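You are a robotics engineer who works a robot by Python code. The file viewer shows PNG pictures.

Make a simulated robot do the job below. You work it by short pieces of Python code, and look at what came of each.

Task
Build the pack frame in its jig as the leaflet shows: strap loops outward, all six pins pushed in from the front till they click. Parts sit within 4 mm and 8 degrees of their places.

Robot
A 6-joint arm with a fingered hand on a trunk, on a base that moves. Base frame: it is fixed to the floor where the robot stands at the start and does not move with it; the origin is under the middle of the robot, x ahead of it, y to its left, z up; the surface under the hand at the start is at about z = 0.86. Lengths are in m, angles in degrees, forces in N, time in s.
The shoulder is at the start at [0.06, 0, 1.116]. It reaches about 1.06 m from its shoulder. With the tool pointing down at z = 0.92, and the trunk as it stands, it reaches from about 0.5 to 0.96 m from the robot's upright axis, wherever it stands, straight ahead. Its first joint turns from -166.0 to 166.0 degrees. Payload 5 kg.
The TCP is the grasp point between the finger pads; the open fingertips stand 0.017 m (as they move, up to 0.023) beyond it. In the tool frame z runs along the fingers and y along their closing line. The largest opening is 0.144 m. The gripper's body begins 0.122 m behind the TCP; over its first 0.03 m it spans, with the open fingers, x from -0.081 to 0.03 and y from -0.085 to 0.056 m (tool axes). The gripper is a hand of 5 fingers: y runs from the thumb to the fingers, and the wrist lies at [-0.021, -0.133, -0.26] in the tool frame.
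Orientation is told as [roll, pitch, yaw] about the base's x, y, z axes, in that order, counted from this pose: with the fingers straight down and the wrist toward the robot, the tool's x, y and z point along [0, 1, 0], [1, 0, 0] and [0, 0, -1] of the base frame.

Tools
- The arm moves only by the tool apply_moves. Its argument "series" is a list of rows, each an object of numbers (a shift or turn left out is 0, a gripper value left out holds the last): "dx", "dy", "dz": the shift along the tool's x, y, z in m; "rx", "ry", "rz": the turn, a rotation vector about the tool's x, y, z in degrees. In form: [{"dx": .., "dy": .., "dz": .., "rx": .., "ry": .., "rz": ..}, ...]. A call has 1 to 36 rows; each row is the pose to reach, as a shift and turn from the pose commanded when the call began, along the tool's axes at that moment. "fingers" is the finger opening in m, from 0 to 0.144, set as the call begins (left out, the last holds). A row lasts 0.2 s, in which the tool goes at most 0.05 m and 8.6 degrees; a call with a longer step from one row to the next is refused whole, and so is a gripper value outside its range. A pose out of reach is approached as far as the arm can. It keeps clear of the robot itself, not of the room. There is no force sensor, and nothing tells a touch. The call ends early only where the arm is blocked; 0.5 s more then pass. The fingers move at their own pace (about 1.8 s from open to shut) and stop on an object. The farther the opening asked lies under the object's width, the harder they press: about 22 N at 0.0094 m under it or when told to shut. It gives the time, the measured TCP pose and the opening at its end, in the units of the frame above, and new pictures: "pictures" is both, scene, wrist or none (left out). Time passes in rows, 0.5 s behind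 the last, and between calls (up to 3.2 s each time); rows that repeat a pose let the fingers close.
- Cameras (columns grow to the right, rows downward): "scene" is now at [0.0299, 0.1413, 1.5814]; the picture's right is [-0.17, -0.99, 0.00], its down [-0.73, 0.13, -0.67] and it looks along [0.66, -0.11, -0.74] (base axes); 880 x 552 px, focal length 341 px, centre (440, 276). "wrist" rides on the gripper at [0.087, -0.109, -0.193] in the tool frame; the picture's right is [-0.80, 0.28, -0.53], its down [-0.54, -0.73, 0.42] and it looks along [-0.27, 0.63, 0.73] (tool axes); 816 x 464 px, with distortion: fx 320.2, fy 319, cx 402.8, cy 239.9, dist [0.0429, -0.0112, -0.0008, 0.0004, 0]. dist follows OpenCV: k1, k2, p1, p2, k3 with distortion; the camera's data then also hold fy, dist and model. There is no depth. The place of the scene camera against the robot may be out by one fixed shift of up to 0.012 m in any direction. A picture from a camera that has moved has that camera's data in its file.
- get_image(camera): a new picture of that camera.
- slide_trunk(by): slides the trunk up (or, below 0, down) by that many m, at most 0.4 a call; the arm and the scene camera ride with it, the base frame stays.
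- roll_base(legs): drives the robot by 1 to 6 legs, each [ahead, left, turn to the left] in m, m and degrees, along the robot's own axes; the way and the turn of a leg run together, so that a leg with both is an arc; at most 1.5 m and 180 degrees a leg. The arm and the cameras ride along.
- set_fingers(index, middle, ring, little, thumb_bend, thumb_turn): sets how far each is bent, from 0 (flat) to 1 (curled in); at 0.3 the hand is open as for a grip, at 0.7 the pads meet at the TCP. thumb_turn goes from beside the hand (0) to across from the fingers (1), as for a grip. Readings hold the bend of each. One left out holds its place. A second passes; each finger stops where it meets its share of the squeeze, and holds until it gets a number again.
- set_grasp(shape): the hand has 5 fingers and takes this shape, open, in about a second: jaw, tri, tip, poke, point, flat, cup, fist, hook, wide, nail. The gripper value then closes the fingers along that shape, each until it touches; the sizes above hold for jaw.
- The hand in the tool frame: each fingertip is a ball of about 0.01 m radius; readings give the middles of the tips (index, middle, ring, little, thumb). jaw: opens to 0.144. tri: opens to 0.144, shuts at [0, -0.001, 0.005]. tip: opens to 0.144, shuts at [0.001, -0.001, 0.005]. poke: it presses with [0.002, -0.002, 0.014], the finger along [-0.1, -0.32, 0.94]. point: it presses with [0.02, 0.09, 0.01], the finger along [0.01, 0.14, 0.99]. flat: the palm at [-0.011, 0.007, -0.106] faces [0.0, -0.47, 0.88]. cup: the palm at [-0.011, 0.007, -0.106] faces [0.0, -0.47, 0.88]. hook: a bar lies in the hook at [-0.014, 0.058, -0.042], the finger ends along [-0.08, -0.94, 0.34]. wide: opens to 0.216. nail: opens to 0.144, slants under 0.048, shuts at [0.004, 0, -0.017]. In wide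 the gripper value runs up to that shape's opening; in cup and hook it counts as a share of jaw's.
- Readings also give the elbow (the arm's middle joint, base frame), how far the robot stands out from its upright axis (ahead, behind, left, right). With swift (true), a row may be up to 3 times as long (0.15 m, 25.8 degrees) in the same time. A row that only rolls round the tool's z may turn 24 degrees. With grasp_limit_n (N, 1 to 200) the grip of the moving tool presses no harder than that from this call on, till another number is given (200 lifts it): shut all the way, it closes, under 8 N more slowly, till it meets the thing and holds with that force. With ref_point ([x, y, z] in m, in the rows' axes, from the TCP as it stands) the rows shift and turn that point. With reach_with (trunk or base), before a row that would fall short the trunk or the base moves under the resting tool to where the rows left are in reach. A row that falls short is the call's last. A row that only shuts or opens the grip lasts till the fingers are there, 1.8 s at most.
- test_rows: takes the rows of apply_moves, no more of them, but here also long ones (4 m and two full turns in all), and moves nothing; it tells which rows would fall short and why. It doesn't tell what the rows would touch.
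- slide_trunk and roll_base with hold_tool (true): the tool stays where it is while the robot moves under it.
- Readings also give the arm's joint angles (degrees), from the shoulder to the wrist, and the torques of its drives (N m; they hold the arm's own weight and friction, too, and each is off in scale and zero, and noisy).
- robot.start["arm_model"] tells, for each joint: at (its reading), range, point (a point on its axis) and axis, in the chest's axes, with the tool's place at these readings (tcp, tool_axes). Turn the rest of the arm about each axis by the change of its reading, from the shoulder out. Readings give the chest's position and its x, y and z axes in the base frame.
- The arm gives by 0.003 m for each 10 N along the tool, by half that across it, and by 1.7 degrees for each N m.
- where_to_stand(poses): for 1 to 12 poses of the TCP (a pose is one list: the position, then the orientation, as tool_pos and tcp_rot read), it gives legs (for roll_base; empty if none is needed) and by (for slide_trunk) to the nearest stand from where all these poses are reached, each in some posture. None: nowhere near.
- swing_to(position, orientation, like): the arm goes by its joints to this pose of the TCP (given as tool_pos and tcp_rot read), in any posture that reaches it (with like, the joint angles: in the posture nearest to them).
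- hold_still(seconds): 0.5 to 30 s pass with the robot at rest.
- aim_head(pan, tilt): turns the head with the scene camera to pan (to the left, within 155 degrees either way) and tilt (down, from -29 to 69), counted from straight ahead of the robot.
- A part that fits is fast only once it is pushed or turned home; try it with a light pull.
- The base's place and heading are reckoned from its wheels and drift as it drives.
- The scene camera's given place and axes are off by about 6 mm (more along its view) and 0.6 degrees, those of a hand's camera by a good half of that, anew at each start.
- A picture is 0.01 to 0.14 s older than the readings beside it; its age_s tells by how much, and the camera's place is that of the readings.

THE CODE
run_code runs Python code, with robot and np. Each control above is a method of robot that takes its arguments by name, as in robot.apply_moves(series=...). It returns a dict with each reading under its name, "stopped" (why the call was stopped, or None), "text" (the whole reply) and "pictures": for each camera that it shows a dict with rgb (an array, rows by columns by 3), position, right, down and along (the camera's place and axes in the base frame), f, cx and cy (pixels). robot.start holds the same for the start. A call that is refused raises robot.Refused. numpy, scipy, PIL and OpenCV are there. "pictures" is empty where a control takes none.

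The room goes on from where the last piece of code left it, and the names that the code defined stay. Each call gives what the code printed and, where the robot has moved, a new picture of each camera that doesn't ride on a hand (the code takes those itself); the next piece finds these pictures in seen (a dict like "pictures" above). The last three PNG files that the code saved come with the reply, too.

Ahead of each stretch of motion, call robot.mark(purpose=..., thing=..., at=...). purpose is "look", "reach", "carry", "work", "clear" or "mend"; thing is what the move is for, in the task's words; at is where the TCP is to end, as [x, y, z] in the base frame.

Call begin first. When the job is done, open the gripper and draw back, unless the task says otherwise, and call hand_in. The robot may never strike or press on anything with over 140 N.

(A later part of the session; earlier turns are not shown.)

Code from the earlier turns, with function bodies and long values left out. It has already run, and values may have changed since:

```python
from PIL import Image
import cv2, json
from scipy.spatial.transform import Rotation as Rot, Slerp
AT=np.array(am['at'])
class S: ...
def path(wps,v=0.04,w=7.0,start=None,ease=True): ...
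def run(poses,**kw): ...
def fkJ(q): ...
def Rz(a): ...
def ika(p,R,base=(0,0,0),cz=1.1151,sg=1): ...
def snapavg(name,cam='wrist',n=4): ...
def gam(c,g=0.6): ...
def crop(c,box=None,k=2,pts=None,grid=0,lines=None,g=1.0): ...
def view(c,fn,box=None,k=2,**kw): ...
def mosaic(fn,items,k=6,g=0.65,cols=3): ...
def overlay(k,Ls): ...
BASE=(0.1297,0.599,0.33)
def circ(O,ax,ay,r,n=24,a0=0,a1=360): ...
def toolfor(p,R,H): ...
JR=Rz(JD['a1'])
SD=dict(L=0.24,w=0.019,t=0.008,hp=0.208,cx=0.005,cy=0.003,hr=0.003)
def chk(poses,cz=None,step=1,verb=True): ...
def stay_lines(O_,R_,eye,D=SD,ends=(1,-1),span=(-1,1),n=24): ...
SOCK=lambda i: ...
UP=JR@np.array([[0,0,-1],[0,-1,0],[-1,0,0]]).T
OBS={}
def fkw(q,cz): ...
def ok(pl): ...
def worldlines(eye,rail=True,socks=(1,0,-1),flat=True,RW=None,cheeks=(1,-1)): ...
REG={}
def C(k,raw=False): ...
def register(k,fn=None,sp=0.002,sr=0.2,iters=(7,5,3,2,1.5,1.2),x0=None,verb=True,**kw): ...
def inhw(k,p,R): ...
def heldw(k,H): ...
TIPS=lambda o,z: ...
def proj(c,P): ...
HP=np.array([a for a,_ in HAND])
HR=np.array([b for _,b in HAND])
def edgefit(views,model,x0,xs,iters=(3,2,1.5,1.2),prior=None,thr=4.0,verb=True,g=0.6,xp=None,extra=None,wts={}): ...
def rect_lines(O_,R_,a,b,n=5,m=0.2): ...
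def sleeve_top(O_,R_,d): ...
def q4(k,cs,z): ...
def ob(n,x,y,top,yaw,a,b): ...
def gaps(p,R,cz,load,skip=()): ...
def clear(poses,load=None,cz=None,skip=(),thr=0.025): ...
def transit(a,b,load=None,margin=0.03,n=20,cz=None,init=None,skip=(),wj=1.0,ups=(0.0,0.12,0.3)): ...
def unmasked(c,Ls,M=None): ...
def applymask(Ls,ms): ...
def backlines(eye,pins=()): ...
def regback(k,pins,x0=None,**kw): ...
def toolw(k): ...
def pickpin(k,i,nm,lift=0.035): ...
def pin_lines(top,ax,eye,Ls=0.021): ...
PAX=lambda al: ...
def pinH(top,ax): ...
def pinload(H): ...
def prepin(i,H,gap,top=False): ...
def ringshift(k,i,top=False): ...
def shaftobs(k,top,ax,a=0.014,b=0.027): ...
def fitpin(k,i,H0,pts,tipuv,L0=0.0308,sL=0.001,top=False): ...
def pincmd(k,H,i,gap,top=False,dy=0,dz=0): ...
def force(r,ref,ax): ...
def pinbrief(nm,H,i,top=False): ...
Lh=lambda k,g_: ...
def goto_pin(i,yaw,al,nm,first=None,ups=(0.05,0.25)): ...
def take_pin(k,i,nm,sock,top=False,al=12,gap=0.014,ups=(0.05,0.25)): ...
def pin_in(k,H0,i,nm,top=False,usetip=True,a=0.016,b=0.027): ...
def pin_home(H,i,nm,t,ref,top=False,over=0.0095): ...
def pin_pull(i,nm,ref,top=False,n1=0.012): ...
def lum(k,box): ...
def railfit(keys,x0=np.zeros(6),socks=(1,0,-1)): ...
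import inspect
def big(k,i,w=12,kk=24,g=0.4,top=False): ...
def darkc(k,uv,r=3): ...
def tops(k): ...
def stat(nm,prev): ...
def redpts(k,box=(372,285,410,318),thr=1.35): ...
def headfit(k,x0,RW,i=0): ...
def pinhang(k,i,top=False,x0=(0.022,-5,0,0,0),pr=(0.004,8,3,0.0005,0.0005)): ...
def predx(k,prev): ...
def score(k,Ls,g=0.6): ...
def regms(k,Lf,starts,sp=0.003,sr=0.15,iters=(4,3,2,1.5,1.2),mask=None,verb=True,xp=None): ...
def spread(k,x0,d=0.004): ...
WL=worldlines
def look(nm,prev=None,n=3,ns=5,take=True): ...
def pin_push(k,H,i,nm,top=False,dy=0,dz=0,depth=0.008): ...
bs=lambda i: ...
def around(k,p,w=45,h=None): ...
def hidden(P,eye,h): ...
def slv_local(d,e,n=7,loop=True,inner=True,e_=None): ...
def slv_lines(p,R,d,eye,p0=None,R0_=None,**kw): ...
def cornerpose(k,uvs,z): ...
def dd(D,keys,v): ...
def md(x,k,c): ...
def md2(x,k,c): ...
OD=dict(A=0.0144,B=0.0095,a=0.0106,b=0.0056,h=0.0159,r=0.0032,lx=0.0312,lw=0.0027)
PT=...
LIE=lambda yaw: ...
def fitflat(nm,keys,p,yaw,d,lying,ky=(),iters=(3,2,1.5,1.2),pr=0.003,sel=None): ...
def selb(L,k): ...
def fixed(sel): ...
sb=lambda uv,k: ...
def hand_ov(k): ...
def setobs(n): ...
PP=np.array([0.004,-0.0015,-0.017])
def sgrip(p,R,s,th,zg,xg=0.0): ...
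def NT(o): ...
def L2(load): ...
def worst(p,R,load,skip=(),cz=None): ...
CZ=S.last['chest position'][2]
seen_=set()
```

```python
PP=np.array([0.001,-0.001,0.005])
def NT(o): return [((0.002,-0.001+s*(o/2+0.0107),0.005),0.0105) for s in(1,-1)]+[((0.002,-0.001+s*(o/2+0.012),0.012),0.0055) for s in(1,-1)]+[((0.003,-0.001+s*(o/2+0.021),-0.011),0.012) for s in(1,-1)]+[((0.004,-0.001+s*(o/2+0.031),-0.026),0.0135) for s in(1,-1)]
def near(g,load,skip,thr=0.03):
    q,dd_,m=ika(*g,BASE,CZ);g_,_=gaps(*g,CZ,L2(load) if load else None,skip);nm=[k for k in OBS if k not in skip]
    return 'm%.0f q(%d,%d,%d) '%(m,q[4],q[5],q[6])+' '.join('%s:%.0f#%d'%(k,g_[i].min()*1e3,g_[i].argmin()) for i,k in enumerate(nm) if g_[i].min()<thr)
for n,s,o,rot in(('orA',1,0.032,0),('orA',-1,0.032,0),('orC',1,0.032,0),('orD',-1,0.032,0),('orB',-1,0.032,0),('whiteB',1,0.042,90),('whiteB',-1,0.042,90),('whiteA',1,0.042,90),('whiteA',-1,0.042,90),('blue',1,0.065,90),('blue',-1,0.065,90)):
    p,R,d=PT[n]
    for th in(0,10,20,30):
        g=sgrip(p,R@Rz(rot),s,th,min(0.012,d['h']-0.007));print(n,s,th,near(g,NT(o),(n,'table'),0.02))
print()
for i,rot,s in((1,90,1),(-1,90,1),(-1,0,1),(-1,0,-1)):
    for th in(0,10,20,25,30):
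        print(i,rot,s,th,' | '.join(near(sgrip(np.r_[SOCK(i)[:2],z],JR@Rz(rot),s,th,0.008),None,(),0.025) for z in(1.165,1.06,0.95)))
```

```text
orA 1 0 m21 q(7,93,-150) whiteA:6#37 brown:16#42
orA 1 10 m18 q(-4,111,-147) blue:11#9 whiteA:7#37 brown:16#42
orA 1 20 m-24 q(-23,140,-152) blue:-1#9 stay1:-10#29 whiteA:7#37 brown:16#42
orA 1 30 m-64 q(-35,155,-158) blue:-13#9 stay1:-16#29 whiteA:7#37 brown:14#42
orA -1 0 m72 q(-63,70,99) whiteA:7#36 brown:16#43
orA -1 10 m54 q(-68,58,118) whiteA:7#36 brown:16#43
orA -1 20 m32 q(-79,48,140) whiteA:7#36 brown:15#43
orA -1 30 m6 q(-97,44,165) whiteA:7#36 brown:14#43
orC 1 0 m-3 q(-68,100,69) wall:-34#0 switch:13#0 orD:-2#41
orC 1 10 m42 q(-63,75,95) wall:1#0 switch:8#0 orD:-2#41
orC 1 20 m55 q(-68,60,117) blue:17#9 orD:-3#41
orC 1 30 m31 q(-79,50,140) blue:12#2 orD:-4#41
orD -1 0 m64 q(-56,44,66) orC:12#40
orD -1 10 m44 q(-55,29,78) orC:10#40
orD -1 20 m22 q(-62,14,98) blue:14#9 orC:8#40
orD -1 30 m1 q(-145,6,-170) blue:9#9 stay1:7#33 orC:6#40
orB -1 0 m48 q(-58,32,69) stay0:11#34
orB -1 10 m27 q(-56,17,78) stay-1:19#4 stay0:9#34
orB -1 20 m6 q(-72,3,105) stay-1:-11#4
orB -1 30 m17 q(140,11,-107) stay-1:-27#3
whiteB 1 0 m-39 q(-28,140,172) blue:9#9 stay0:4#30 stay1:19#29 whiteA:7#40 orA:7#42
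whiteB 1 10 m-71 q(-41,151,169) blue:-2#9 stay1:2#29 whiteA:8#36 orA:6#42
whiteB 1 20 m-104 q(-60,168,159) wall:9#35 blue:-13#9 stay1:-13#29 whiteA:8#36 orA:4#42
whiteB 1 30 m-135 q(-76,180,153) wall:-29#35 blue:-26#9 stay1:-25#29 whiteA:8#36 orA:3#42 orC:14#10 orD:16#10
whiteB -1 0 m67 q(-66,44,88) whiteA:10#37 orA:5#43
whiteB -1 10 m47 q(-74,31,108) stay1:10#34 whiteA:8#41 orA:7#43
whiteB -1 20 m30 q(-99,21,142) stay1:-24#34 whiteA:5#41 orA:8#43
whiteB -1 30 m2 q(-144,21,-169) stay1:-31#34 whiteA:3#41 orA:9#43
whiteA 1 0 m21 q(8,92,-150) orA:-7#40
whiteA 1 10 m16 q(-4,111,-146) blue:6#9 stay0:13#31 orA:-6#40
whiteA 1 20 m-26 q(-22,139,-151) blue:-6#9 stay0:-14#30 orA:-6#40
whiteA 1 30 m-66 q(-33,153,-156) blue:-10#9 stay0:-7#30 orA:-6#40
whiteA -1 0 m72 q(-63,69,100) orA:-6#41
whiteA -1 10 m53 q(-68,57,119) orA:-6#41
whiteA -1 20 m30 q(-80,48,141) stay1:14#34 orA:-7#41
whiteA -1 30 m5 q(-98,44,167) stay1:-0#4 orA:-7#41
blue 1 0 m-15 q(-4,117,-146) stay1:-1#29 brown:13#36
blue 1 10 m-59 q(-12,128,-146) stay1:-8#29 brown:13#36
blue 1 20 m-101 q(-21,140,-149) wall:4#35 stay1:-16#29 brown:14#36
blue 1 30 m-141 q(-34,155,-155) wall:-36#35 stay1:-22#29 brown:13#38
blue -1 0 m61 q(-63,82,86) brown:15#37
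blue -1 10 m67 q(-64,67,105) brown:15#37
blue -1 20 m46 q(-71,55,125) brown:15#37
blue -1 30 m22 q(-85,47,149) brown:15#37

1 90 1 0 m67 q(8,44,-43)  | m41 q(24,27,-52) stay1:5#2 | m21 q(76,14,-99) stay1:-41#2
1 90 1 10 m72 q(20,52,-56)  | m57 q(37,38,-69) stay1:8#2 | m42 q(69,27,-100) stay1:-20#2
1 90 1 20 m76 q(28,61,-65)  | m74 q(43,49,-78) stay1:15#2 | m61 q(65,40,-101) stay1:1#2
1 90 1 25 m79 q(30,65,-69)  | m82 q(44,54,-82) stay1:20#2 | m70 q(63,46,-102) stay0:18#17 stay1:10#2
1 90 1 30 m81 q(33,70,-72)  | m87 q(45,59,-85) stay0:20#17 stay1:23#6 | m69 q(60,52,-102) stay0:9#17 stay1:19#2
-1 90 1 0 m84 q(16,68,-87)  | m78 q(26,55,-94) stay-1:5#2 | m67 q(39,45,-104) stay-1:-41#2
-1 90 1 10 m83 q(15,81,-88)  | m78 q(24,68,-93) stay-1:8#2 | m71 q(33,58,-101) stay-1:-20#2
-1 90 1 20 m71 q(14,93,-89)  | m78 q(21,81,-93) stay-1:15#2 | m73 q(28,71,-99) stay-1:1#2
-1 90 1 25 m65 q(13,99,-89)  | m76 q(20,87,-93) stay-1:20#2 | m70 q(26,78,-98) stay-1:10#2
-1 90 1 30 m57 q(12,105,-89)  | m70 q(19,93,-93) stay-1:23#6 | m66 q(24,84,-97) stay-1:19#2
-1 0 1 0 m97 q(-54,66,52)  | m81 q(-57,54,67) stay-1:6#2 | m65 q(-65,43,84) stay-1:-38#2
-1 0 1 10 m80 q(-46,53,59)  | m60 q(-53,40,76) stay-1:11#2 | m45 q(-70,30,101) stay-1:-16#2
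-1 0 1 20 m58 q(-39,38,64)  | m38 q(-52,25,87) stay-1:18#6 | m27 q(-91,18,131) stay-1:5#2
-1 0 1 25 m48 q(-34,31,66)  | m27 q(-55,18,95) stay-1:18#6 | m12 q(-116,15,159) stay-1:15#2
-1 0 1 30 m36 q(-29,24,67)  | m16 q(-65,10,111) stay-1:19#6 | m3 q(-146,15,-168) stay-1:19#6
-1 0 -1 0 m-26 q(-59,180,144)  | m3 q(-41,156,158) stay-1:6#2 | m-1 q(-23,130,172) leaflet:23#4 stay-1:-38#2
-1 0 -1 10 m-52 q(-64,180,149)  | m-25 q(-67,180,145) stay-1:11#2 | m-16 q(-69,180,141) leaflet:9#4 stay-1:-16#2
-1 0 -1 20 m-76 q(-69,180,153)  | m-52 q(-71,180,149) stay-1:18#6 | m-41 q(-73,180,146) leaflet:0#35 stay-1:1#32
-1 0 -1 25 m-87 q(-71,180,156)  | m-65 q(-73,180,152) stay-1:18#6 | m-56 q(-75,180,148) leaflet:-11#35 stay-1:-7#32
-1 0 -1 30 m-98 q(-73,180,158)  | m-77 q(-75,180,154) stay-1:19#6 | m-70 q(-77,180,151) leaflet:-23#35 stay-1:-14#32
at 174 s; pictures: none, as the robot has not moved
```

```python
OFFT=np.array([0.0005,0.0035,-0.0045])
def traylines(eye,skip=()):
    L=backlines(eye,[j for j in range(6) if 'pin%d'%j in OBS])
    for n in PT:
        if n in OBS and n not in skip and n in GOOD: L+=slv_lines(*PT[n],eye)
    return L
GOOD={'orA','orB','whiteA','whiteB'}
def reach(hov,name,at,first=None,load=None,ups=(0.05,0.25),margin=0.03,pre=0.02,fingers=None,dry=False,mgmin=0.004,skip=(),purpose='reach',**kw):
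    a=first or (S.p,S.R);top=(hov[0]+[0,0,pre],hov[1])
    tr=transit(a,top if pre else hov,load=load,margin=margin,ups=ups,skip=skip)
    pl=path(([a] if first else [])+tr+([hov] if pre else []),w=8);Q=chk(pl);mg=clear(pl,load,thr=0.022,skip=skip)
    if dry: return pl
    assert mg>mgmin and ok(pl)
    robot.mark(purpose=purpose,thing=name,at=np.array(at).tolist())
    if fingers is not None: kw['fingers']=fingers
    return run(pl,**kw)
p,R,d=PT['orA'];gA=sgrip(p,R,1,8,0.008)
hov=(gA[0]+[0,0,0.075]+OFFT,gA[1])
print(near(hov,NT(0.144),('table',),0.05))
pl=reach(hov,'orange strap sleeve',gA[0],first=(S.p+[-0.012,0,0.015],S.R),load=TIPS(0.0,-0.016),pre=0,dry=True)
```

```text
m24 q(-5,113,-147) 
Traceback (most recent call last):
  File "code80", line 4, in transit
    og=[a[1]]+[R for _,R in oripath(a,b,n=24,cz=cz)];sl=Slerp(np.linspace(0,1,25),Rot.from_matrix(og));ts=np.linspace(0,1,n+1)
                            ~~~~~~~^^^^^^^^^^^^^^^^
  File "code54", line 65, in oripath
    Ea=fkw(qa,cz)[1].T@a[1];Eb=fkw(qb,cz)[1].T@b[1];ctrl=[a[0]]+[np.array(x,float) for x in(pos or [])]+[b[0]]
       ~~~^^^^^^^
  File "code54", line 61, in fkw
    p,R,_,_=fkJ(q);D=Rz(BASE[2]);return D@p+[BASE[0],BASE[1],cz],D@R
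            ~~~^^^
  File "code11", line 8, in fkJ
    ps_.append(R@PT[i]+t);as_.append(R@AXn[i]);Ri=rodr(AXn[i],np.radians(q[i]-AT[i]))
                 ~~^^^
KeyError: 0
at 174 s; pictures: none, as the robot has not moved
```

```python
import types,re
PRT=PT
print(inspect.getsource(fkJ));print(robot.start['arm_model'])
mine=set('md md2 dd ky ky2 P_ PD BD OD WD PP NT L2 near hidden score spread WL big tops stat bs ini LIE CZ worst sb fixed around cB yB cA yA cW yW cV yV xo xw_ PT ax p0 r5 ks items cols t a x k u v p R d Ls cw tp_ tR_ c n s o g q m i j w F ref ov Lall cm hov gA GOOD reach seen_ l z th rot mk_ p_ y_ selb nm X b O_ R_ ring g_ dd_ cc r_ fn f'.split())
def names(co):
    o=set(co.co_names)
    for c_ in co.co_consts:
        if isinstance(c_,types.CodeType): o|=names(c_)
    return o
import dis
def gl(co):
    o={i_.argval for i_ in dis.get_instructions(co) if i_.opname=='LOAD_GLOBAL'}
    for c_ in co.co_consts:
        if isinstance(c_,types.CodeType): o|=gl(c_)
    return o
for nm_,f_ in list(globals().items()):
    if isinstance(f_,types.FunctionType) and re.match(r'code\d+',f_.__code__.co_filename) and int(f_.__code__.co_filename[4:])<101:
        h_=gl(f_.__code__)&mine
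        if h_: print(nm_,f_.__code__.co_filename,h_)
```

```text
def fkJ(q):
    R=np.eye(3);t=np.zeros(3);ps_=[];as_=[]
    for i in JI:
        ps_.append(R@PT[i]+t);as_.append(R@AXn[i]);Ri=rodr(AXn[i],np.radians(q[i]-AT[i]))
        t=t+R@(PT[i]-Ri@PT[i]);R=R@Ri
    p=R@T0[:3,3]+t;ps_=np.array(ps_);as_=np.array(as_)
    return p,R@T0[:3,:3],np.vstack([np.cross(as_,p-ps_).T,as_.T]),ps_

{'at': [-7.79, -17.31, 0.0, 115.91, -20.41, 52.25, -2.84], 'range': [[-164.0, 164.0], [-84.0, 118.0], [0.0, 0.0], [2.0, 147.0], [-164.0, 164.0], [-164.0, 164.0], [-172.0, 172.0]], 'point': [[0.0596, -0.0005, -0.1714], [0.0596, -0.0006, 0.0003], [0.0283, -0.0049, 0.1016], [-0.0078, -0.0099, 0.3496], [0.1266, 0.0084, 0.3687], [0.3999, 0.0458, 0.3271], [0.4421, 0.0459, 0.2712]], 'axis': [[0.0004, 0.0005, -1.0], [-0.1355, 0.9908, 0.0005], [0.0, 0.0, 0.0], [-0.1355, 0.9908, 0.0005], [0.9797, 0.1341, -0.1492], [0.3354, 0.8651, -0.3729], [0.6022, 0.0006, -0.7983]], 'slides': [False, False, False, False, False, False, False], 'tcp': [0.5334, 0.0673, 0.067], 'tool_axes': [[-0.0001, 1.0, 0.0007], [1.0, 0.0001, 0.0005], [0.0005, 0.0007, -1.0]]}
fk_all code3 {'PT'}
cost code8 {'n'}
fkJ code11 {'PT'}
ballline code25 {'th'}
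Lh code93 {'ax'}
at 174 s; pictures: none, as the robot has not moved
```

```python
PT=np.array(robot.start['arm_model']['point'])
print(fkw(np.array(S.last['joint angles']),CZ)[0],S.last['tool_pos'])
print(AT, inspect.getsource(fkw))
for f_ in(fitflat,setobs,traylines): exec(inspect.getsource(f_).replace('PT[','PRT[').replace('in PT','in PRT'),globals())
p,R,d=PRT['orA'];gA=sgrip(p,R,1,8,0.008)
hov=(gA[0]+[0,0,0.075]+OFFT,gA[1])
print(near(hov,NT(0.144),('table',),0.05))
pl=reach(hov,'orange strap sleeve',gA[0],first=(S.p+[-0.012,0,0.015],S.R),load=TIPS(0.0,-0.016),pre=0,dry=True)
```

```text
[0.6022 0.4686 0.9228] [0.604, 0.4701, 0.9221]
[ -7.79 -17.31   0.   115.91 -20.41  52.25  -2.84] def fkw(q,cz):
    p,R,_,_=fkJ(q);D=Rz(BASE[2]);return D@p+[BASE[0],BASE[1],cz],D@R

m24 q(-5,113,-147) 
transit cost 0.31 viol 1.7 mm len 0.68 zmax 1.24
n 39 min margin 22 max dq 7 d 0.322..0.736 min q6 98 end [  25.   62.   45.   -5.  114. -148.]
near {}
at 174 s; pictures: none, as the robot has not moved
```

```python
robot.mark(purpose='reach',thing='orange strap sleeve',at=gA[0].tolist())
assert ok(pl)
run(pl)
r=robot.set_grasp(shape='tip');S.last=r;print(r['fingertips'],r['opening'])
snapavg('a1',n=3)
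x,Ls=regms('a1',traylines,spread('a1',[0,-0.002,0.001]),iters=(6,4,3,2,1.5,1.2))
print('sleeve in tool',inhw('a1',*PRT['orA'][:2]))
view(gam(S.pics['a1'],0.7),'a.png',None,2,**overlay('a1',Ls))
```

```text
t 182.1 stop None pos [0.7972 0.4355 1.0212] rpy [19.3, -0.8, 67.4] err mm [ 2.3 -3.2  3.3] deg [-0.05  0.12 -0.11] open 0.0 q [27.3, 58.1, 0.0, 47.0, -3.4, 117.9, -130.8] tq [-0.92, -38.64, -0.14, -15.34, 1.94, 2.51, -0.16]
t 183.8 stop None pos [0.8118 0.4261 0.9716] rpy [8.1, 0.2, 83.6] err mm [-1.2 -3.5  3.4] deg [-0.19  0.12 -0.22] open 0.0 q [25.4, 61.0, 0.0, 46.4, -5.2, 113.4, -147.6] tq [-1.61, -38.15, -0.5, -15.9, 1.68, 2.47, -0.26]
[[-0.0005, 0.0744, 0.0053], [-0.0121, -0.0052, -0.0681], [-0.0349, -0.0099, -0.0829], [-0.0521, -0.0098, -0.091], [0.0011, -0.0774, 0.004]] 0.1338
a1 scores [19.6 19.4 19.3 19.2 12.1] x [-2.12  0.82 -0.64  0.05  0.05 -0.15]
sleeve in tool (array([-0.0131, -0.0021,  0.0849]), array([[ 0.9898, -0.0051,  0.1426],
       [-0.0048, -1.0001, -0.0029],
       [ 0.1426,  0.0021, -0.9898]]))
at 185 s; pictures: scene, a.png
```

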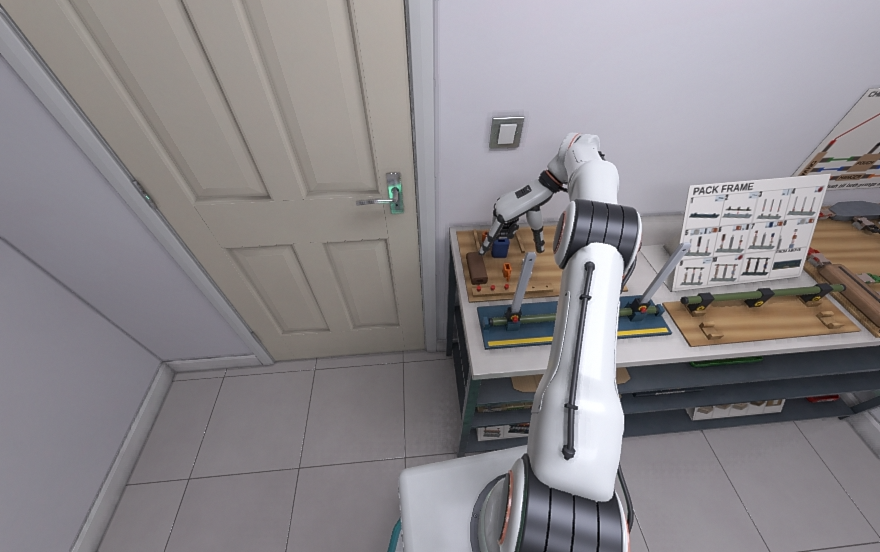

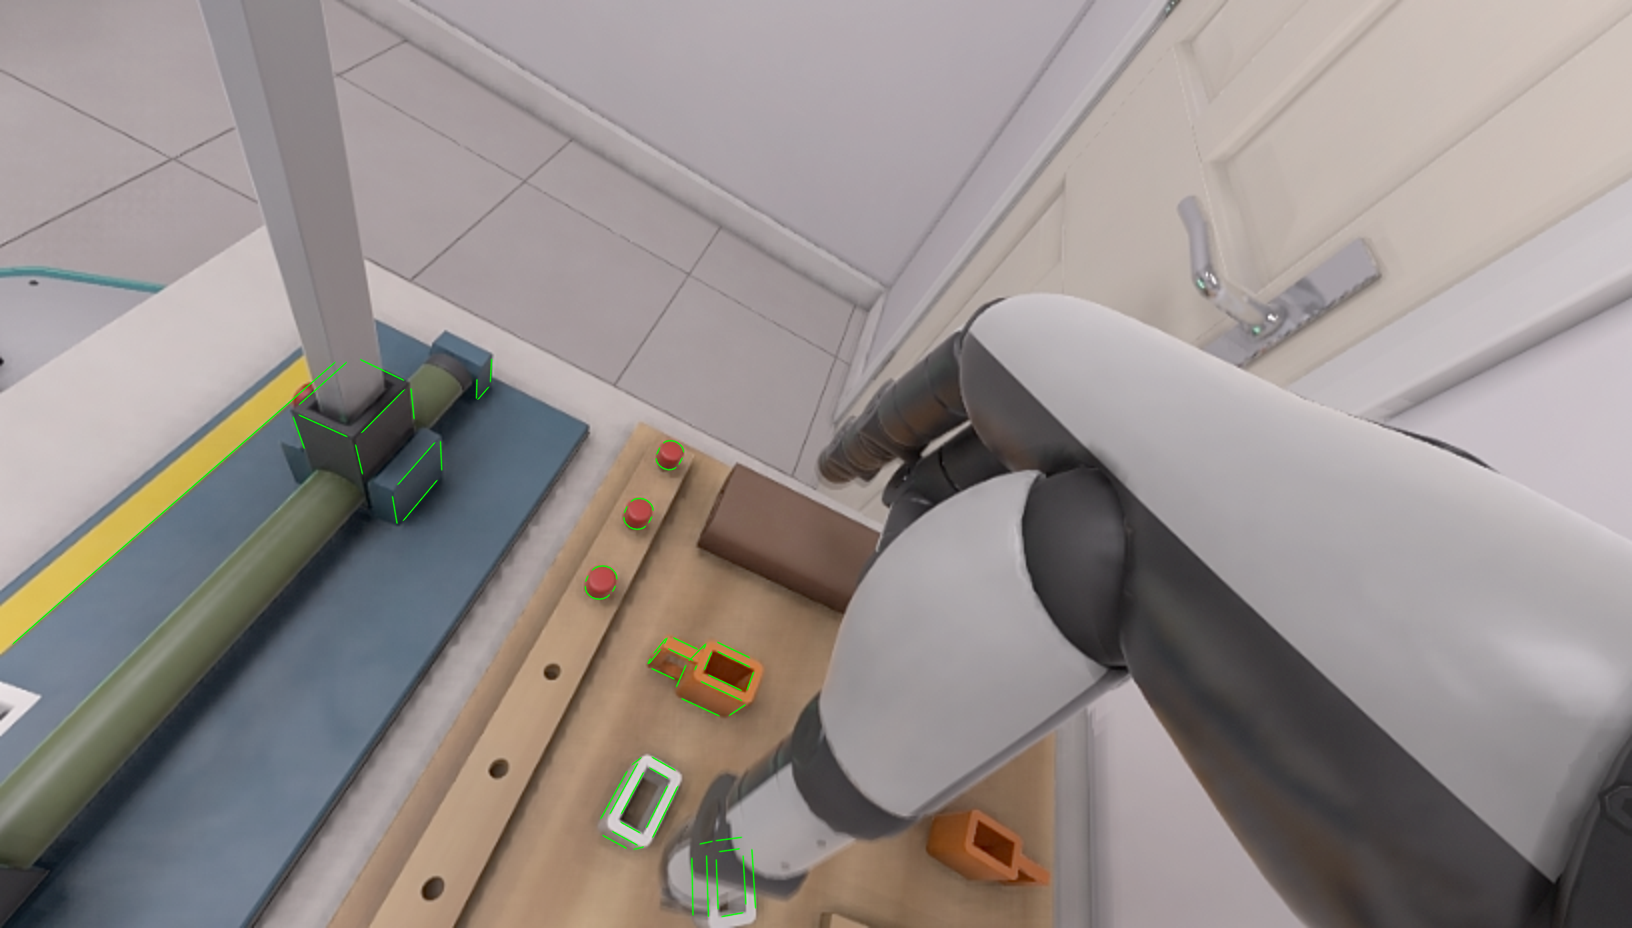

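```python
def toolcmd(k,want):
    tp_,tR_=toolw(k);c=S.pics[k];return c['cp']+want[0]-tp_,want[1]@tR_.T@c['cR']
def descend(cm,fr,**kw):
    p0,R0c=S.p.copy(),S.R.copy();rv=Rot.from_matrix(R0c.T@cm[1]).as_rotvec();d=cm[0]-p0
    return run([(p0+d*[min(1,f*1.5),min(1,f*1.5),f],R0c@Rot.from_rotvec(rv*min(1,f*1.5)).as_matrix()) for f in fr],**kw)
cm=toolcmd('a1',gA);print(cm[0]-S.p)
r=descend(cm,[0.08,0.22,0.38,0.54,0.68,0.80,0.90,0.97,1.0],fingers=0.033,grasp_limit_n=10);print(r['fingertips'])
snapavg('a2',n=2)
x,Ls=regms('a2',traylines,spread('a2',predx('a2','a1')[:3],0.003),xp=predx('a2','a1')[:3],sp=0.002)
Hh=inhw('a2',*PRT['orA'][:2]);print('sleeve in tool',Hh, 'pinch point in sleeve',Hh[1].T@(np.array(r['fingertips'])[[0,4]].mean(0)-Hh[0]))
view(gam(S.pics['a2'],0.7),'a.png',(250,180,520,440),4,**overlay('a2',Ls))
```

```text
[ 0.0023 -0.0016 -0.073 ]
t 189.6 stop None pos [0.815  0.4255 0.8988] rpy [7.9, -0.2, 83.7] err mm [-0.3 -2.5  3.6] deg [ 0.05  0.09 -0.39] open 0.0319 q [25.6, 67.3, 0.0, 45.2, -1.8, 107.4, -147.7] tq [-1.22, -40.09, -0.43, -14.95, 1.61, 2.46, -0.24]
[[0.001, 0.0227, 0.0054], [-0.0118, -0.006, -0.068], [-0.0348, -0.0102, -0.0793], [-0.0516, -0.0123, -0.0894], [-0.0003, -0.0266, 0.004]]
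a2 scores [20.9 20.9 20.8 20.6 10.6] x [-0.63  1.07 -0.14  0.1   0.01 -0.15]
sleeve in tool (array([ 0.001 , -0.0011,  0.0153]), array([[ 0.9905, -0.0042,  0.1376],
       [-0.005 , -1.    ,  0.0057],
       [ 0.1376, -0.0063, -0.9904]])) pinch point in sleeve [-0.0021  0.001   0.0104]
at 190 s; pictures: scene, a.png
```

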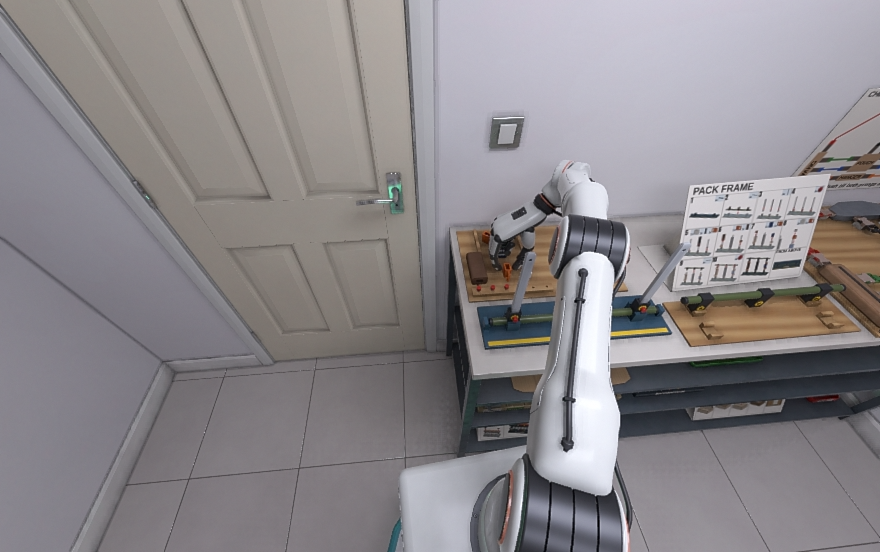

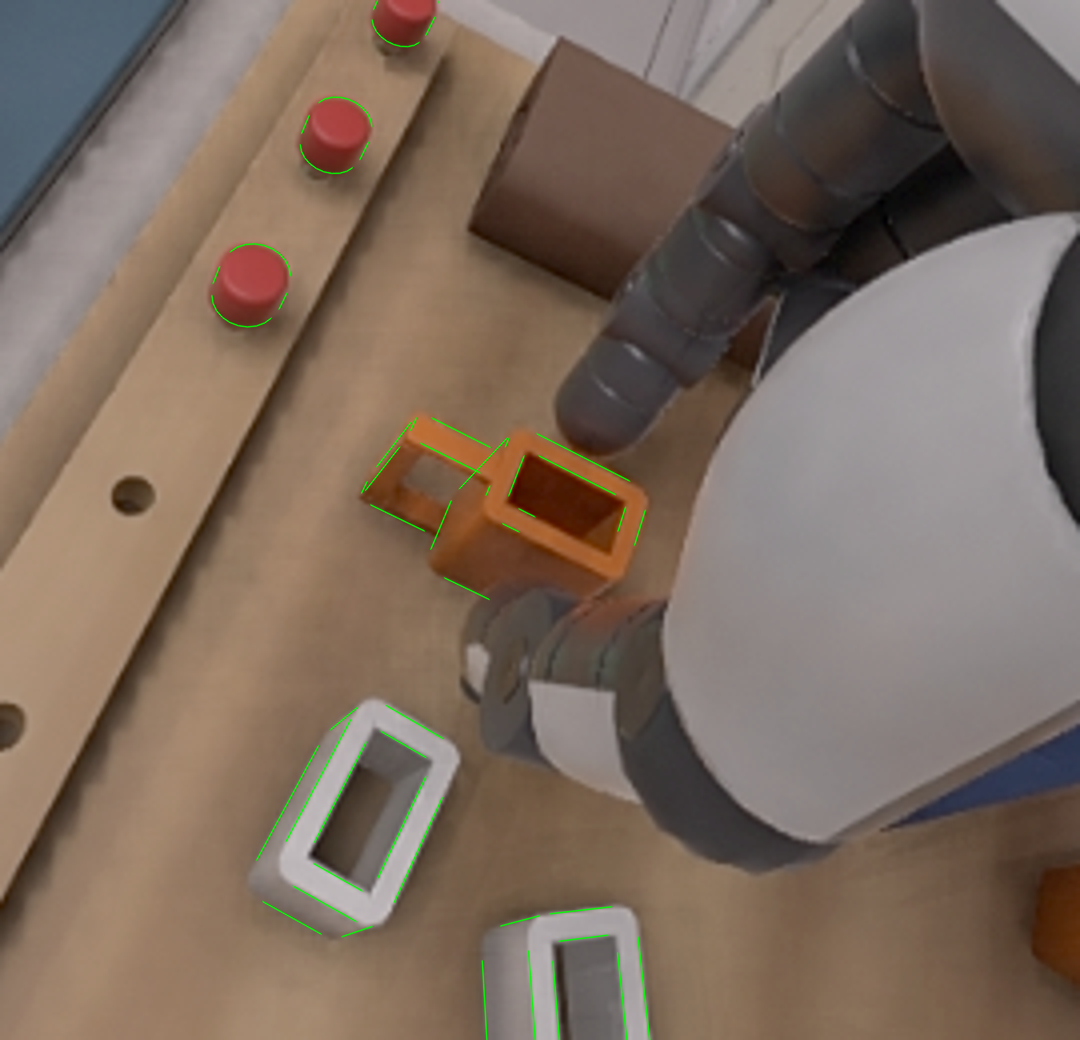

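```python
r=run([(S.p+[-0.001,0,-0.0018],S.R),(S.p+[-0.001,0,-0.0018],S.R)],fingers=0.0,grasp_limit_n=8)
r=robot.apply_moves(series=[{}]) if r['opening']>0.0215 else r;S.last=r;print(r['opening'],r['fingertips'])
snapavg('a3',n=3)
view(gam(S.pics['a3'],0.7),'a.png',(320,250,450,400),7,grid=10)
```

```text
t 190.5 stop None pos [0.8142 0.4252 0.8977] rpy [7.8, -0.3, 83.7] err mm [-0.1 -2.8  4.3] deg [ 0.14 -0.02 -0.39] open 0.0138 q [25.6, 67.0, 0.0, 45.9, -1.5, 106.9, -147.7] tq [-1.5, -38.65, 0.37, -15.22, 1.55, 2.44, -0.21]
0.0138 [[0.0014, 0.0147, 0.0066], [-0.0118, -0.0053, -0.0675], [-0.0348, -0.0103, -0.079], [-0.0524, -0.0116, -0.0879], [0.0, -0.0209, 0.0043]]
at 190 s; pictures: scene, a.png
```

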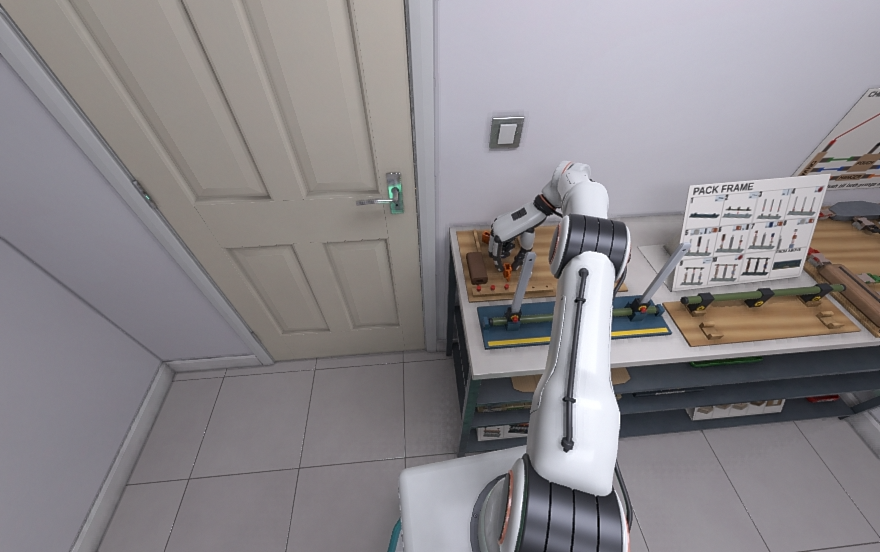

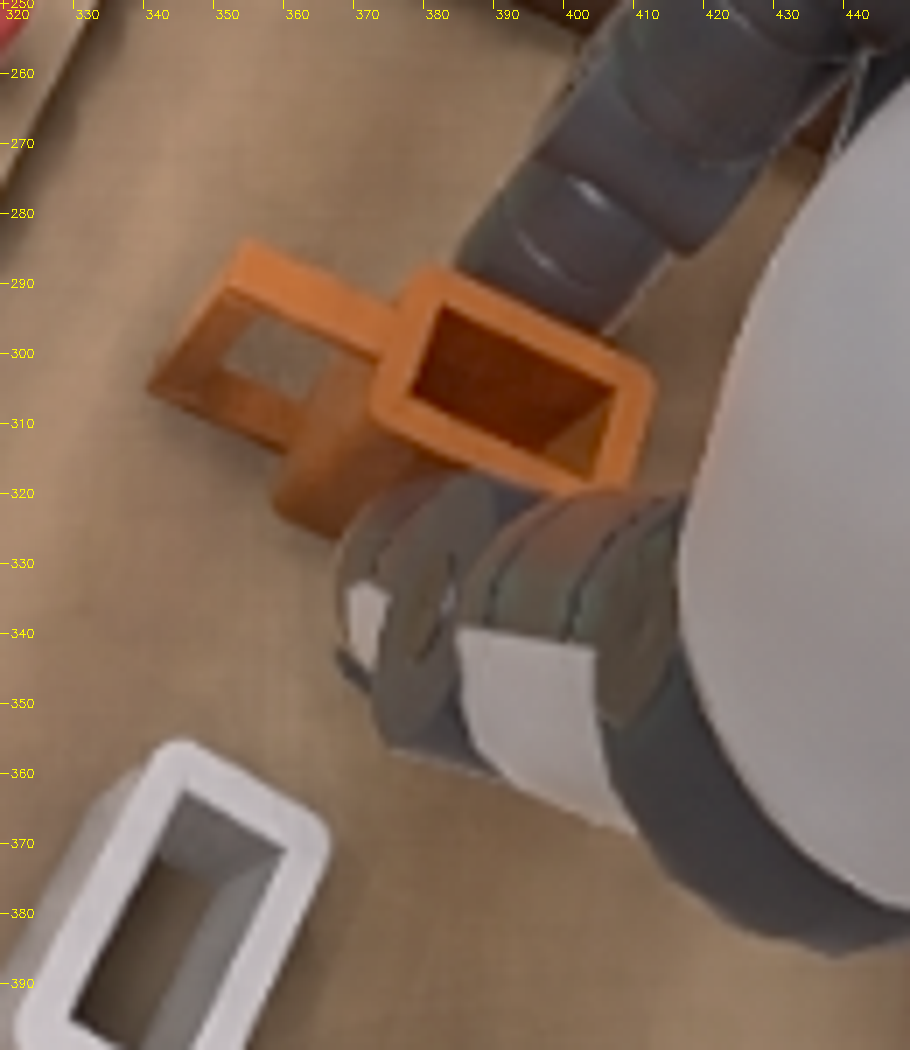

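```python
def tipmask(k):
    ft=np.array(S.pics[k]['rd']['fingertips']);dv=-(ft[4,1]+0.0209)*1400;M=np.zeros((464,816),np.uint8)
    th_=np.array([(365,348),(365,329),(374,317),(386,314),(400,317),(416,317),(416,385),(372,360)],float)+[-0.3*dv,dv]
    cv2.fillPoly(M,[np.round(th_).astype(np.int32)],1)
    cv2.fillPoly(M,[np.array([(414,330),(421,288),(436,255),(440,235),(470,160),(495,143),(540,146),(816,262),(816,464),(600,464),(560,342),(440,390),(414,380)],np.int32)],1)
    return M
def idxmask(k):
    M=tipmask(k);ft=np.array(S.pics[k]['rd']['fingertips']);tp_,tR_=toolw(k);u,v=proj(C(k),tp_+tR_@ft[0])[0]
    cv2.line(M,(int(u),int(v)),(int(u)+40,int(v)-50),1,30);cv2.line(M,(int(u)+40,int(v)-50),(480,185),1,40);return M
def pert(H,x): return H[0]+np.array(x[:3]),Rot.from_rotvec(x[3:6],degrees=True).as_matrix()@H[1]
def fitheld(k,H0,d,ks=None,pr=(.0015,.0015,.0012,3,3,3),iters=(3,2,1.5,1.2,1),mask=None,smask=None,yc=True,verb=True):
    tp_,tR_=toolw(k);W=lambda H:(tp_+tR_@H[0],tR_@H[1]);w0=W(H0);keys=[k]+([ks] if ks else []);ms={}
    for kk in keys:
        L=slv_lines(*w0,d,C(kk)['position']);ms[kk]=unmasked(C(kk),L,tipmask(k) if mask is None else mask) if kk==k else [smask(proj(C(kk),l)) for l in L]
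    md=lambda x,kk,c:applymask(slv_lines(*W(pert(H0,x)),d,c['position'],*w0),ms[kk])
    x=edgefit(keys,md,np.zeros(6),[.001]*3+[.5]*3,iters=iters,prior=pr,g=0.8,thr=3,verb=verb)
    return pert(H0,x),{kk:md(x,kk,C(kk)) for kk in keys}
x,Ls=regms('a3',lambda e:traylines(e,skip=('orA',)),spread('a3',predx('a3','a2')[:3],0.003),xp=predx('a3','a2')[:3],sp=0.002,mask=idxmask('a3'))
H0=inhw('a3',*PRT['orA'][:2]);H0=(H0[0]*[1,0,1]+[0,-0.003,0],H0[1])
HS,L=fitheld('a3',H0,OD,iters=(4,3,2,1.5,1.2,1),pr=(.0015,.001,.0007,3,3,3));print(HS, 'world tilt',heldw('a3',HS)[1][:,2],heldw('a3',HS)[0]-PRT['orA'][0])
view(gam(S.pics['a3'],0.7),'a.png',(320,270,430,345),12,grid=10,**overlay('a3',L['a3']))
```

```text
a3 scores [21.2 21.2 21.2 20.7  8.8] x [-1.47  1.86 -0.04  0.11  0.02 -0.22]
n 66 / 76 inl 0.94 med 0.15  x [ 0.0007  0.0009 -0.0002  0.0948  0.0432 -0.9844]  sd [0.0003 0.0004 0.0006 0.7501 0.7055 0.7454]
(array([ 0.0004, -0.0021,  0.0132]), array([[ 0.9903, -0.0208,  0.1376],
       [-0.0218, -0.9998,  0.0054],
       [ 0.1375, -0.0085, -0.9906]])) world tilt [ 0.0006 -0.001   1.0002] [-0.0007 -0.0007  0.0003]
at 190 s; pictures: a.png
```

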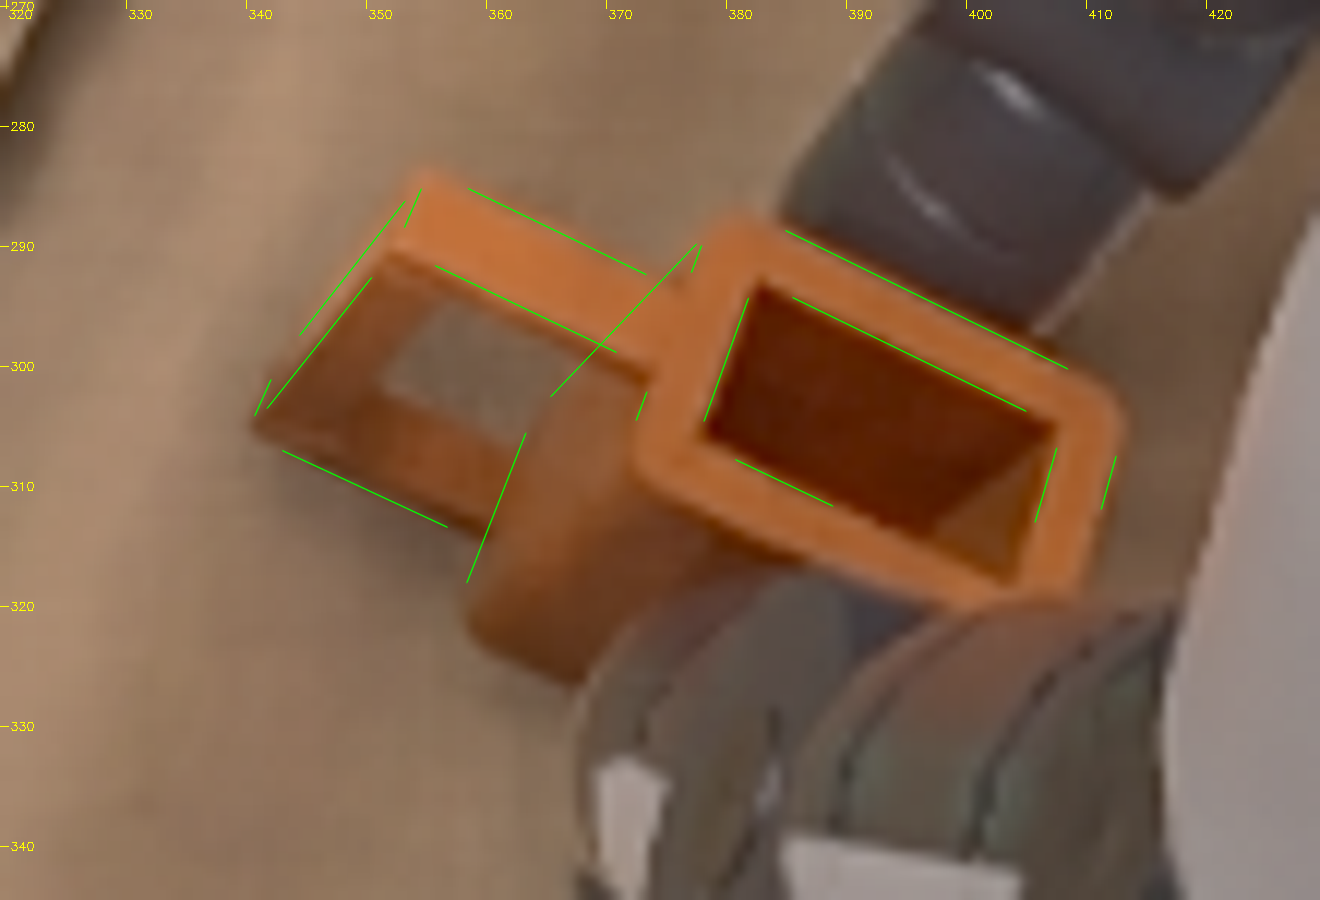

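```python
STOP=lambda i:SOCK(i)+[0,0,0.2051]
OFFU=np.array([0.001,-0.001,0.0045])
def sload(H,d):
    zs=np.linspace(-d['h']+0.006,d['h']-0.006,max(2,int(d['h']/0.008)));xs=[-d['A']+d['B'],d['A']-d['B']];L=[(H[0]+H[1]@[x,0,z],d['B']*1.15) for x in xs for z in zs]
    if 'lx' in d: L+=[(H[0]+H[1]@[0.025,0,z],0.008) for z in zs]
    return L
def carry(n,H,i,rot,nm,gap=0.025,lift=0.05,name='sleeve',ups=(0.05,0.25),dry=False,o=None,margin=0.03,**kw):
    d=PRT[n][2];OBS.pop(n,None);S.obsver+=1
    g=toolfor(STOP(i)+[0,0,gap+d['h']],JR@Rz(rot),H);g=(g[0]-OFFU,g[1]);load=sload(H,d)+NT(o or 2*d['B'])
    a=(S.p+[0,0,lift],S.R);tr=transit(a,(g[0]+[0,0,0.012],g[1]),load=load,margin=margin,ups=ups)
    pl=[(S.p+[0,0,z],S.R) for z in(0.005,0.018)];pl+=path([a]+tr+[g],w=8.4,start=pl[-1]);chk(pl);mg=clear(pl[2:],load,thr=0.022,skip=('table',))
    if dry: return pl
    assert ok(pl)
    robot.mark(purpose='carry',thing=name,at=g[0].tolist());r=run(pl,**kw);print(r['fingertips'][::4]);return r
pl=carry('orA',HS,1,90,'a4',dry=True)
```

```text
transit cost 0.10 viol 0.1 mm len 0.33 zmax 1.20
n 16 min margin 24 max dq 10 d 0.445..0.736 min q6 51 end [ 30. -14. 121.  17.  51. -52.]
near {'blue': '20 #9 @0.00', 'stay1': '16 #38 @1.00', 'whiteA': '17 #43 @0.00'}
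at 190 s; pictures: none, as the robot has not moved
```

```python
r=carry('orA',HS,1,90,'a4',name='orange strap sleeve')
snapavg('a4',n=3);snapavg('sa4','scene',n=4)
view(gam(S.pics['a4'],0.7),'a.png',None,2,**overlay('a4',WL(C('a4')['position'])))
```

```text
transit cost 0.10 viol 0.1 mm len 0.33 zmax 1.20
n 16 min margin 24 max dq 10 d 0.445..0.736 min q6 51 end [ 30. -14. 121.  17.  51. -52.]
near {'blue': '20 #9 @0.00', 'stay1': '16 #38 @1.00', 'whiteA': '17 #43 @0.00'}
t 194.7 stop None pos [0.6361 0.4627 1.1913] rpy [7.7, -0.4, -5.8] err mm [-0.7 -1.6  2.2] deg [-0.22 -0.06  0.01] open 0.013 q [30.6, -14.4, 0.0, 121.2, 16.3, 51.7, -51.8] tq [-1.81, -14.46, 0.56, -18.86, 0.94, -0.65, -0.22]
[[0.0023, 0.0156, 0.0061], [0.0009, -0.0203, 0.0037]]
at 195 s; pictures: scene, a.png
```

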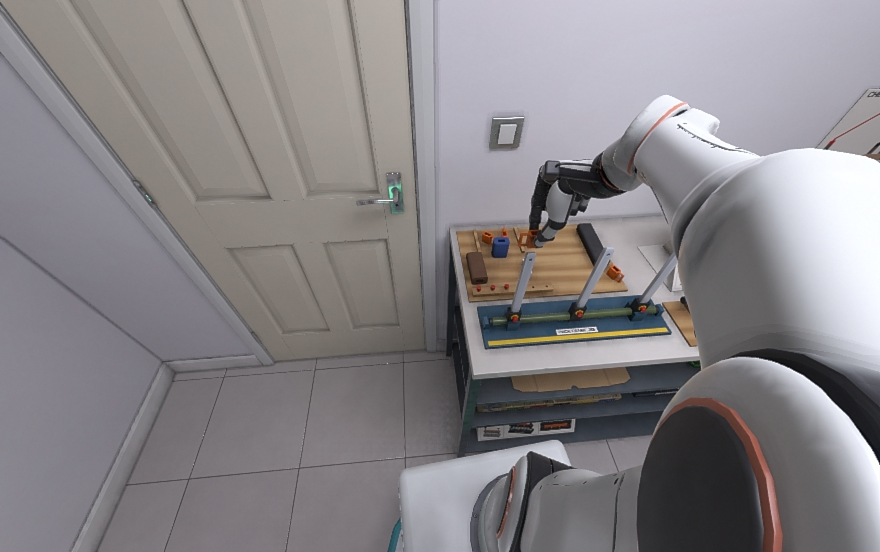

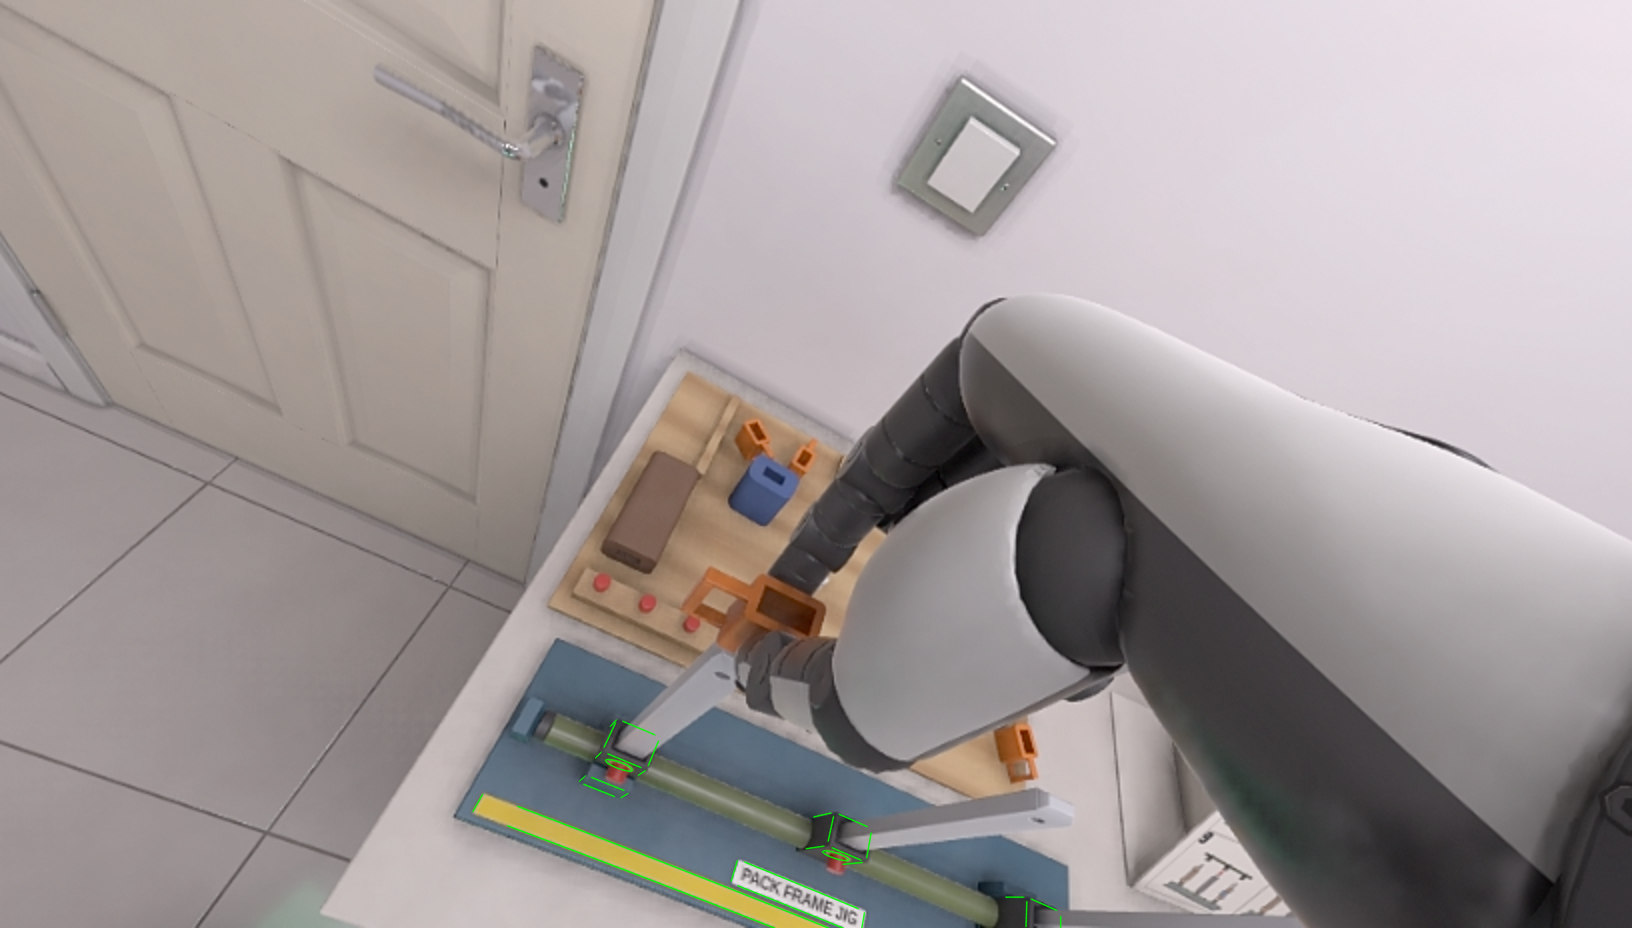

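```python
def stayW(i,dx=0,dy=0):
    piv=SOCK(i)-[0,0,0.05];D=JR@Rot.from_rotvec([-dy/0.255,dx/0.255,0]).as_matrix()@JR.T;return piv+D@(STOP(i)-[0,0,SD['L']/2]-piv),D@UP
def stayL(i,eye,dx=0,dy=0,zmin=0.945):
    p0,R0s=stayW(i);e=R0s.T@(eye-p0);b=(p0[2]-zmin)/(SD['L']/2-SD['cx'])
    return stay_lines(*stayW(i,dx,dy),e,ends=(-1,),span=(-1,b),n=20)
ZMIN={1:0.945,0:0.945,-1:0.945}
def framelines(eye,stays=(1,0,-1)):
    L=[l for l in worldlines(eye) if len(l)!=24 or True]
    for i in stays:
        if ZMIN[i]<1.12: L+=stayL(i,eye,zmin=ZMIN[i])
    return L
def smaskbox(*boxes):
    def f(uv):
        m=np.ones(len(uv),bool)
        for b in boxes: m&=~((uv[:,0]>b[0])&(uv[:,0]<b[2])&(uv[:,1]>b[1])&(uv[:,1]<b[3]))
        return m
    return f
def heldmask(k,H,d):
    M=idxmask(k);p,R=heldw(k,H);V=np.array([[a,b,c_] for a in(-d['A'],d.get('lx',d['A'])) for b in(-d['B'],d['B']) for c_ in(-d['h'],d['h'])])
    cv2.fillConvexPoly(M,cv2.convexHull(np.round(proj(C(k),p+V@R.T)).astype(np.int32)),1);return M
def aim(k,H,d,i,prev=None,x0=(0,0,0),hm=None,fm=None,pr=(.001,.001,.0008,2,2,2),sm=None):
    ks='s'+k;register(ks,fn=WL,sp=0.002,sr=0.1,iters=(3,2,1.5,1.2,1),verb=False);REG.pop(k,None)
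    M=(hm or heldmask)(k,H,d);x0=predx(k,prev)[:3] if prev else np.array(x0,float)
    regms(k,framelines,spread(k,x0),sp=0.0015 if prev else 0.003,xp=x0,mask=M,iters=(4,3,2,1.5,1.2))
    H,L=fitheld(k,H,d,pr=pr,mask=fm)
    eyes={kk:C(kk)['position'] for kk in(k,ks)};zm=max(ZMIN[i],1.04);mw=unmasked(C(k),stayL(i,eyes[k],zmin=zm),M)
    md=lambda x,kk,c:applymask(stayL(i,eyes[kk],*x,zmin=zm),mw) if kk==k else stayL(i,eyes[kk],*x,zmin=zm)
    xs=edgefit([k,ks],md,[0,0],[.001,.001],iters=(2,1.5,1.2,1),prior=[.002,.002],g=0.9,thr=3)
    top=STOP(i)+JR@[xs[0],xs[1],0];p,R=heldw(k,H);bot=p-R[:,2]*d['h']
    print('bottom vs tip (back,left,up) mm',np.round(JR.T@(bot-top)*1e3,1),'axis',np.round(JR.T@R[:,2],3),'yaw',round(np.degrees(np.arctan2(*(JR.T@R[:,0])[1::-1])),1))
    u,v=proj(C(k),(bot+top)/2)[0];w=max(45,int(d['A']*3000));a=crop(gam(S.pics[k],0.7),(int(u)-w,int(v)-w,int(u)+w,int(v)+w),900/2/w,**overlay(k,L[k]+md(xs,k,0)))
    u,v=proj(C(ks),(bot+top)/2)[0];w=25;b=crop(gam(S.pics[ks],0.8),(int(u)-w,int(v)-w-3,int(u)+w,int(v)+w-3),18,**overlay(ks,slv_lines(p,R,d,eyes[ks])+md(xs,ks,0)))
    Image.fromarray(np.hstack([np.array(a)[:896],np.array(b)[:896]])).save('a.png');return H,top
HS,top=aim('a4',HS,OD,1)
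```

```text
a4 scores [20.3 20.2 20.2 20.2 19.9] x [ 0.44  0.98 -2.77 -0.04  0.   -0.09]
n 63 / 77 inl 0.97 med 0.12  x [ 0.0004  0.0004 -0.0001  0.1926  0.0426 -0.248 ]  sd [0.0003 0.0004 0.0007 0.83   0.6617 0.7084]
n 143 / 148 inl 0.84 med 0.25  x [-0.0001 -0.0002]  sd [0.0003 0.0002]
bottom vs tip (back,left,up) mm [-0.7  1.8 21.9] axis [0.002 0.004 1.   ] yaw 90.2
at 195 s; pictures: a.png
```

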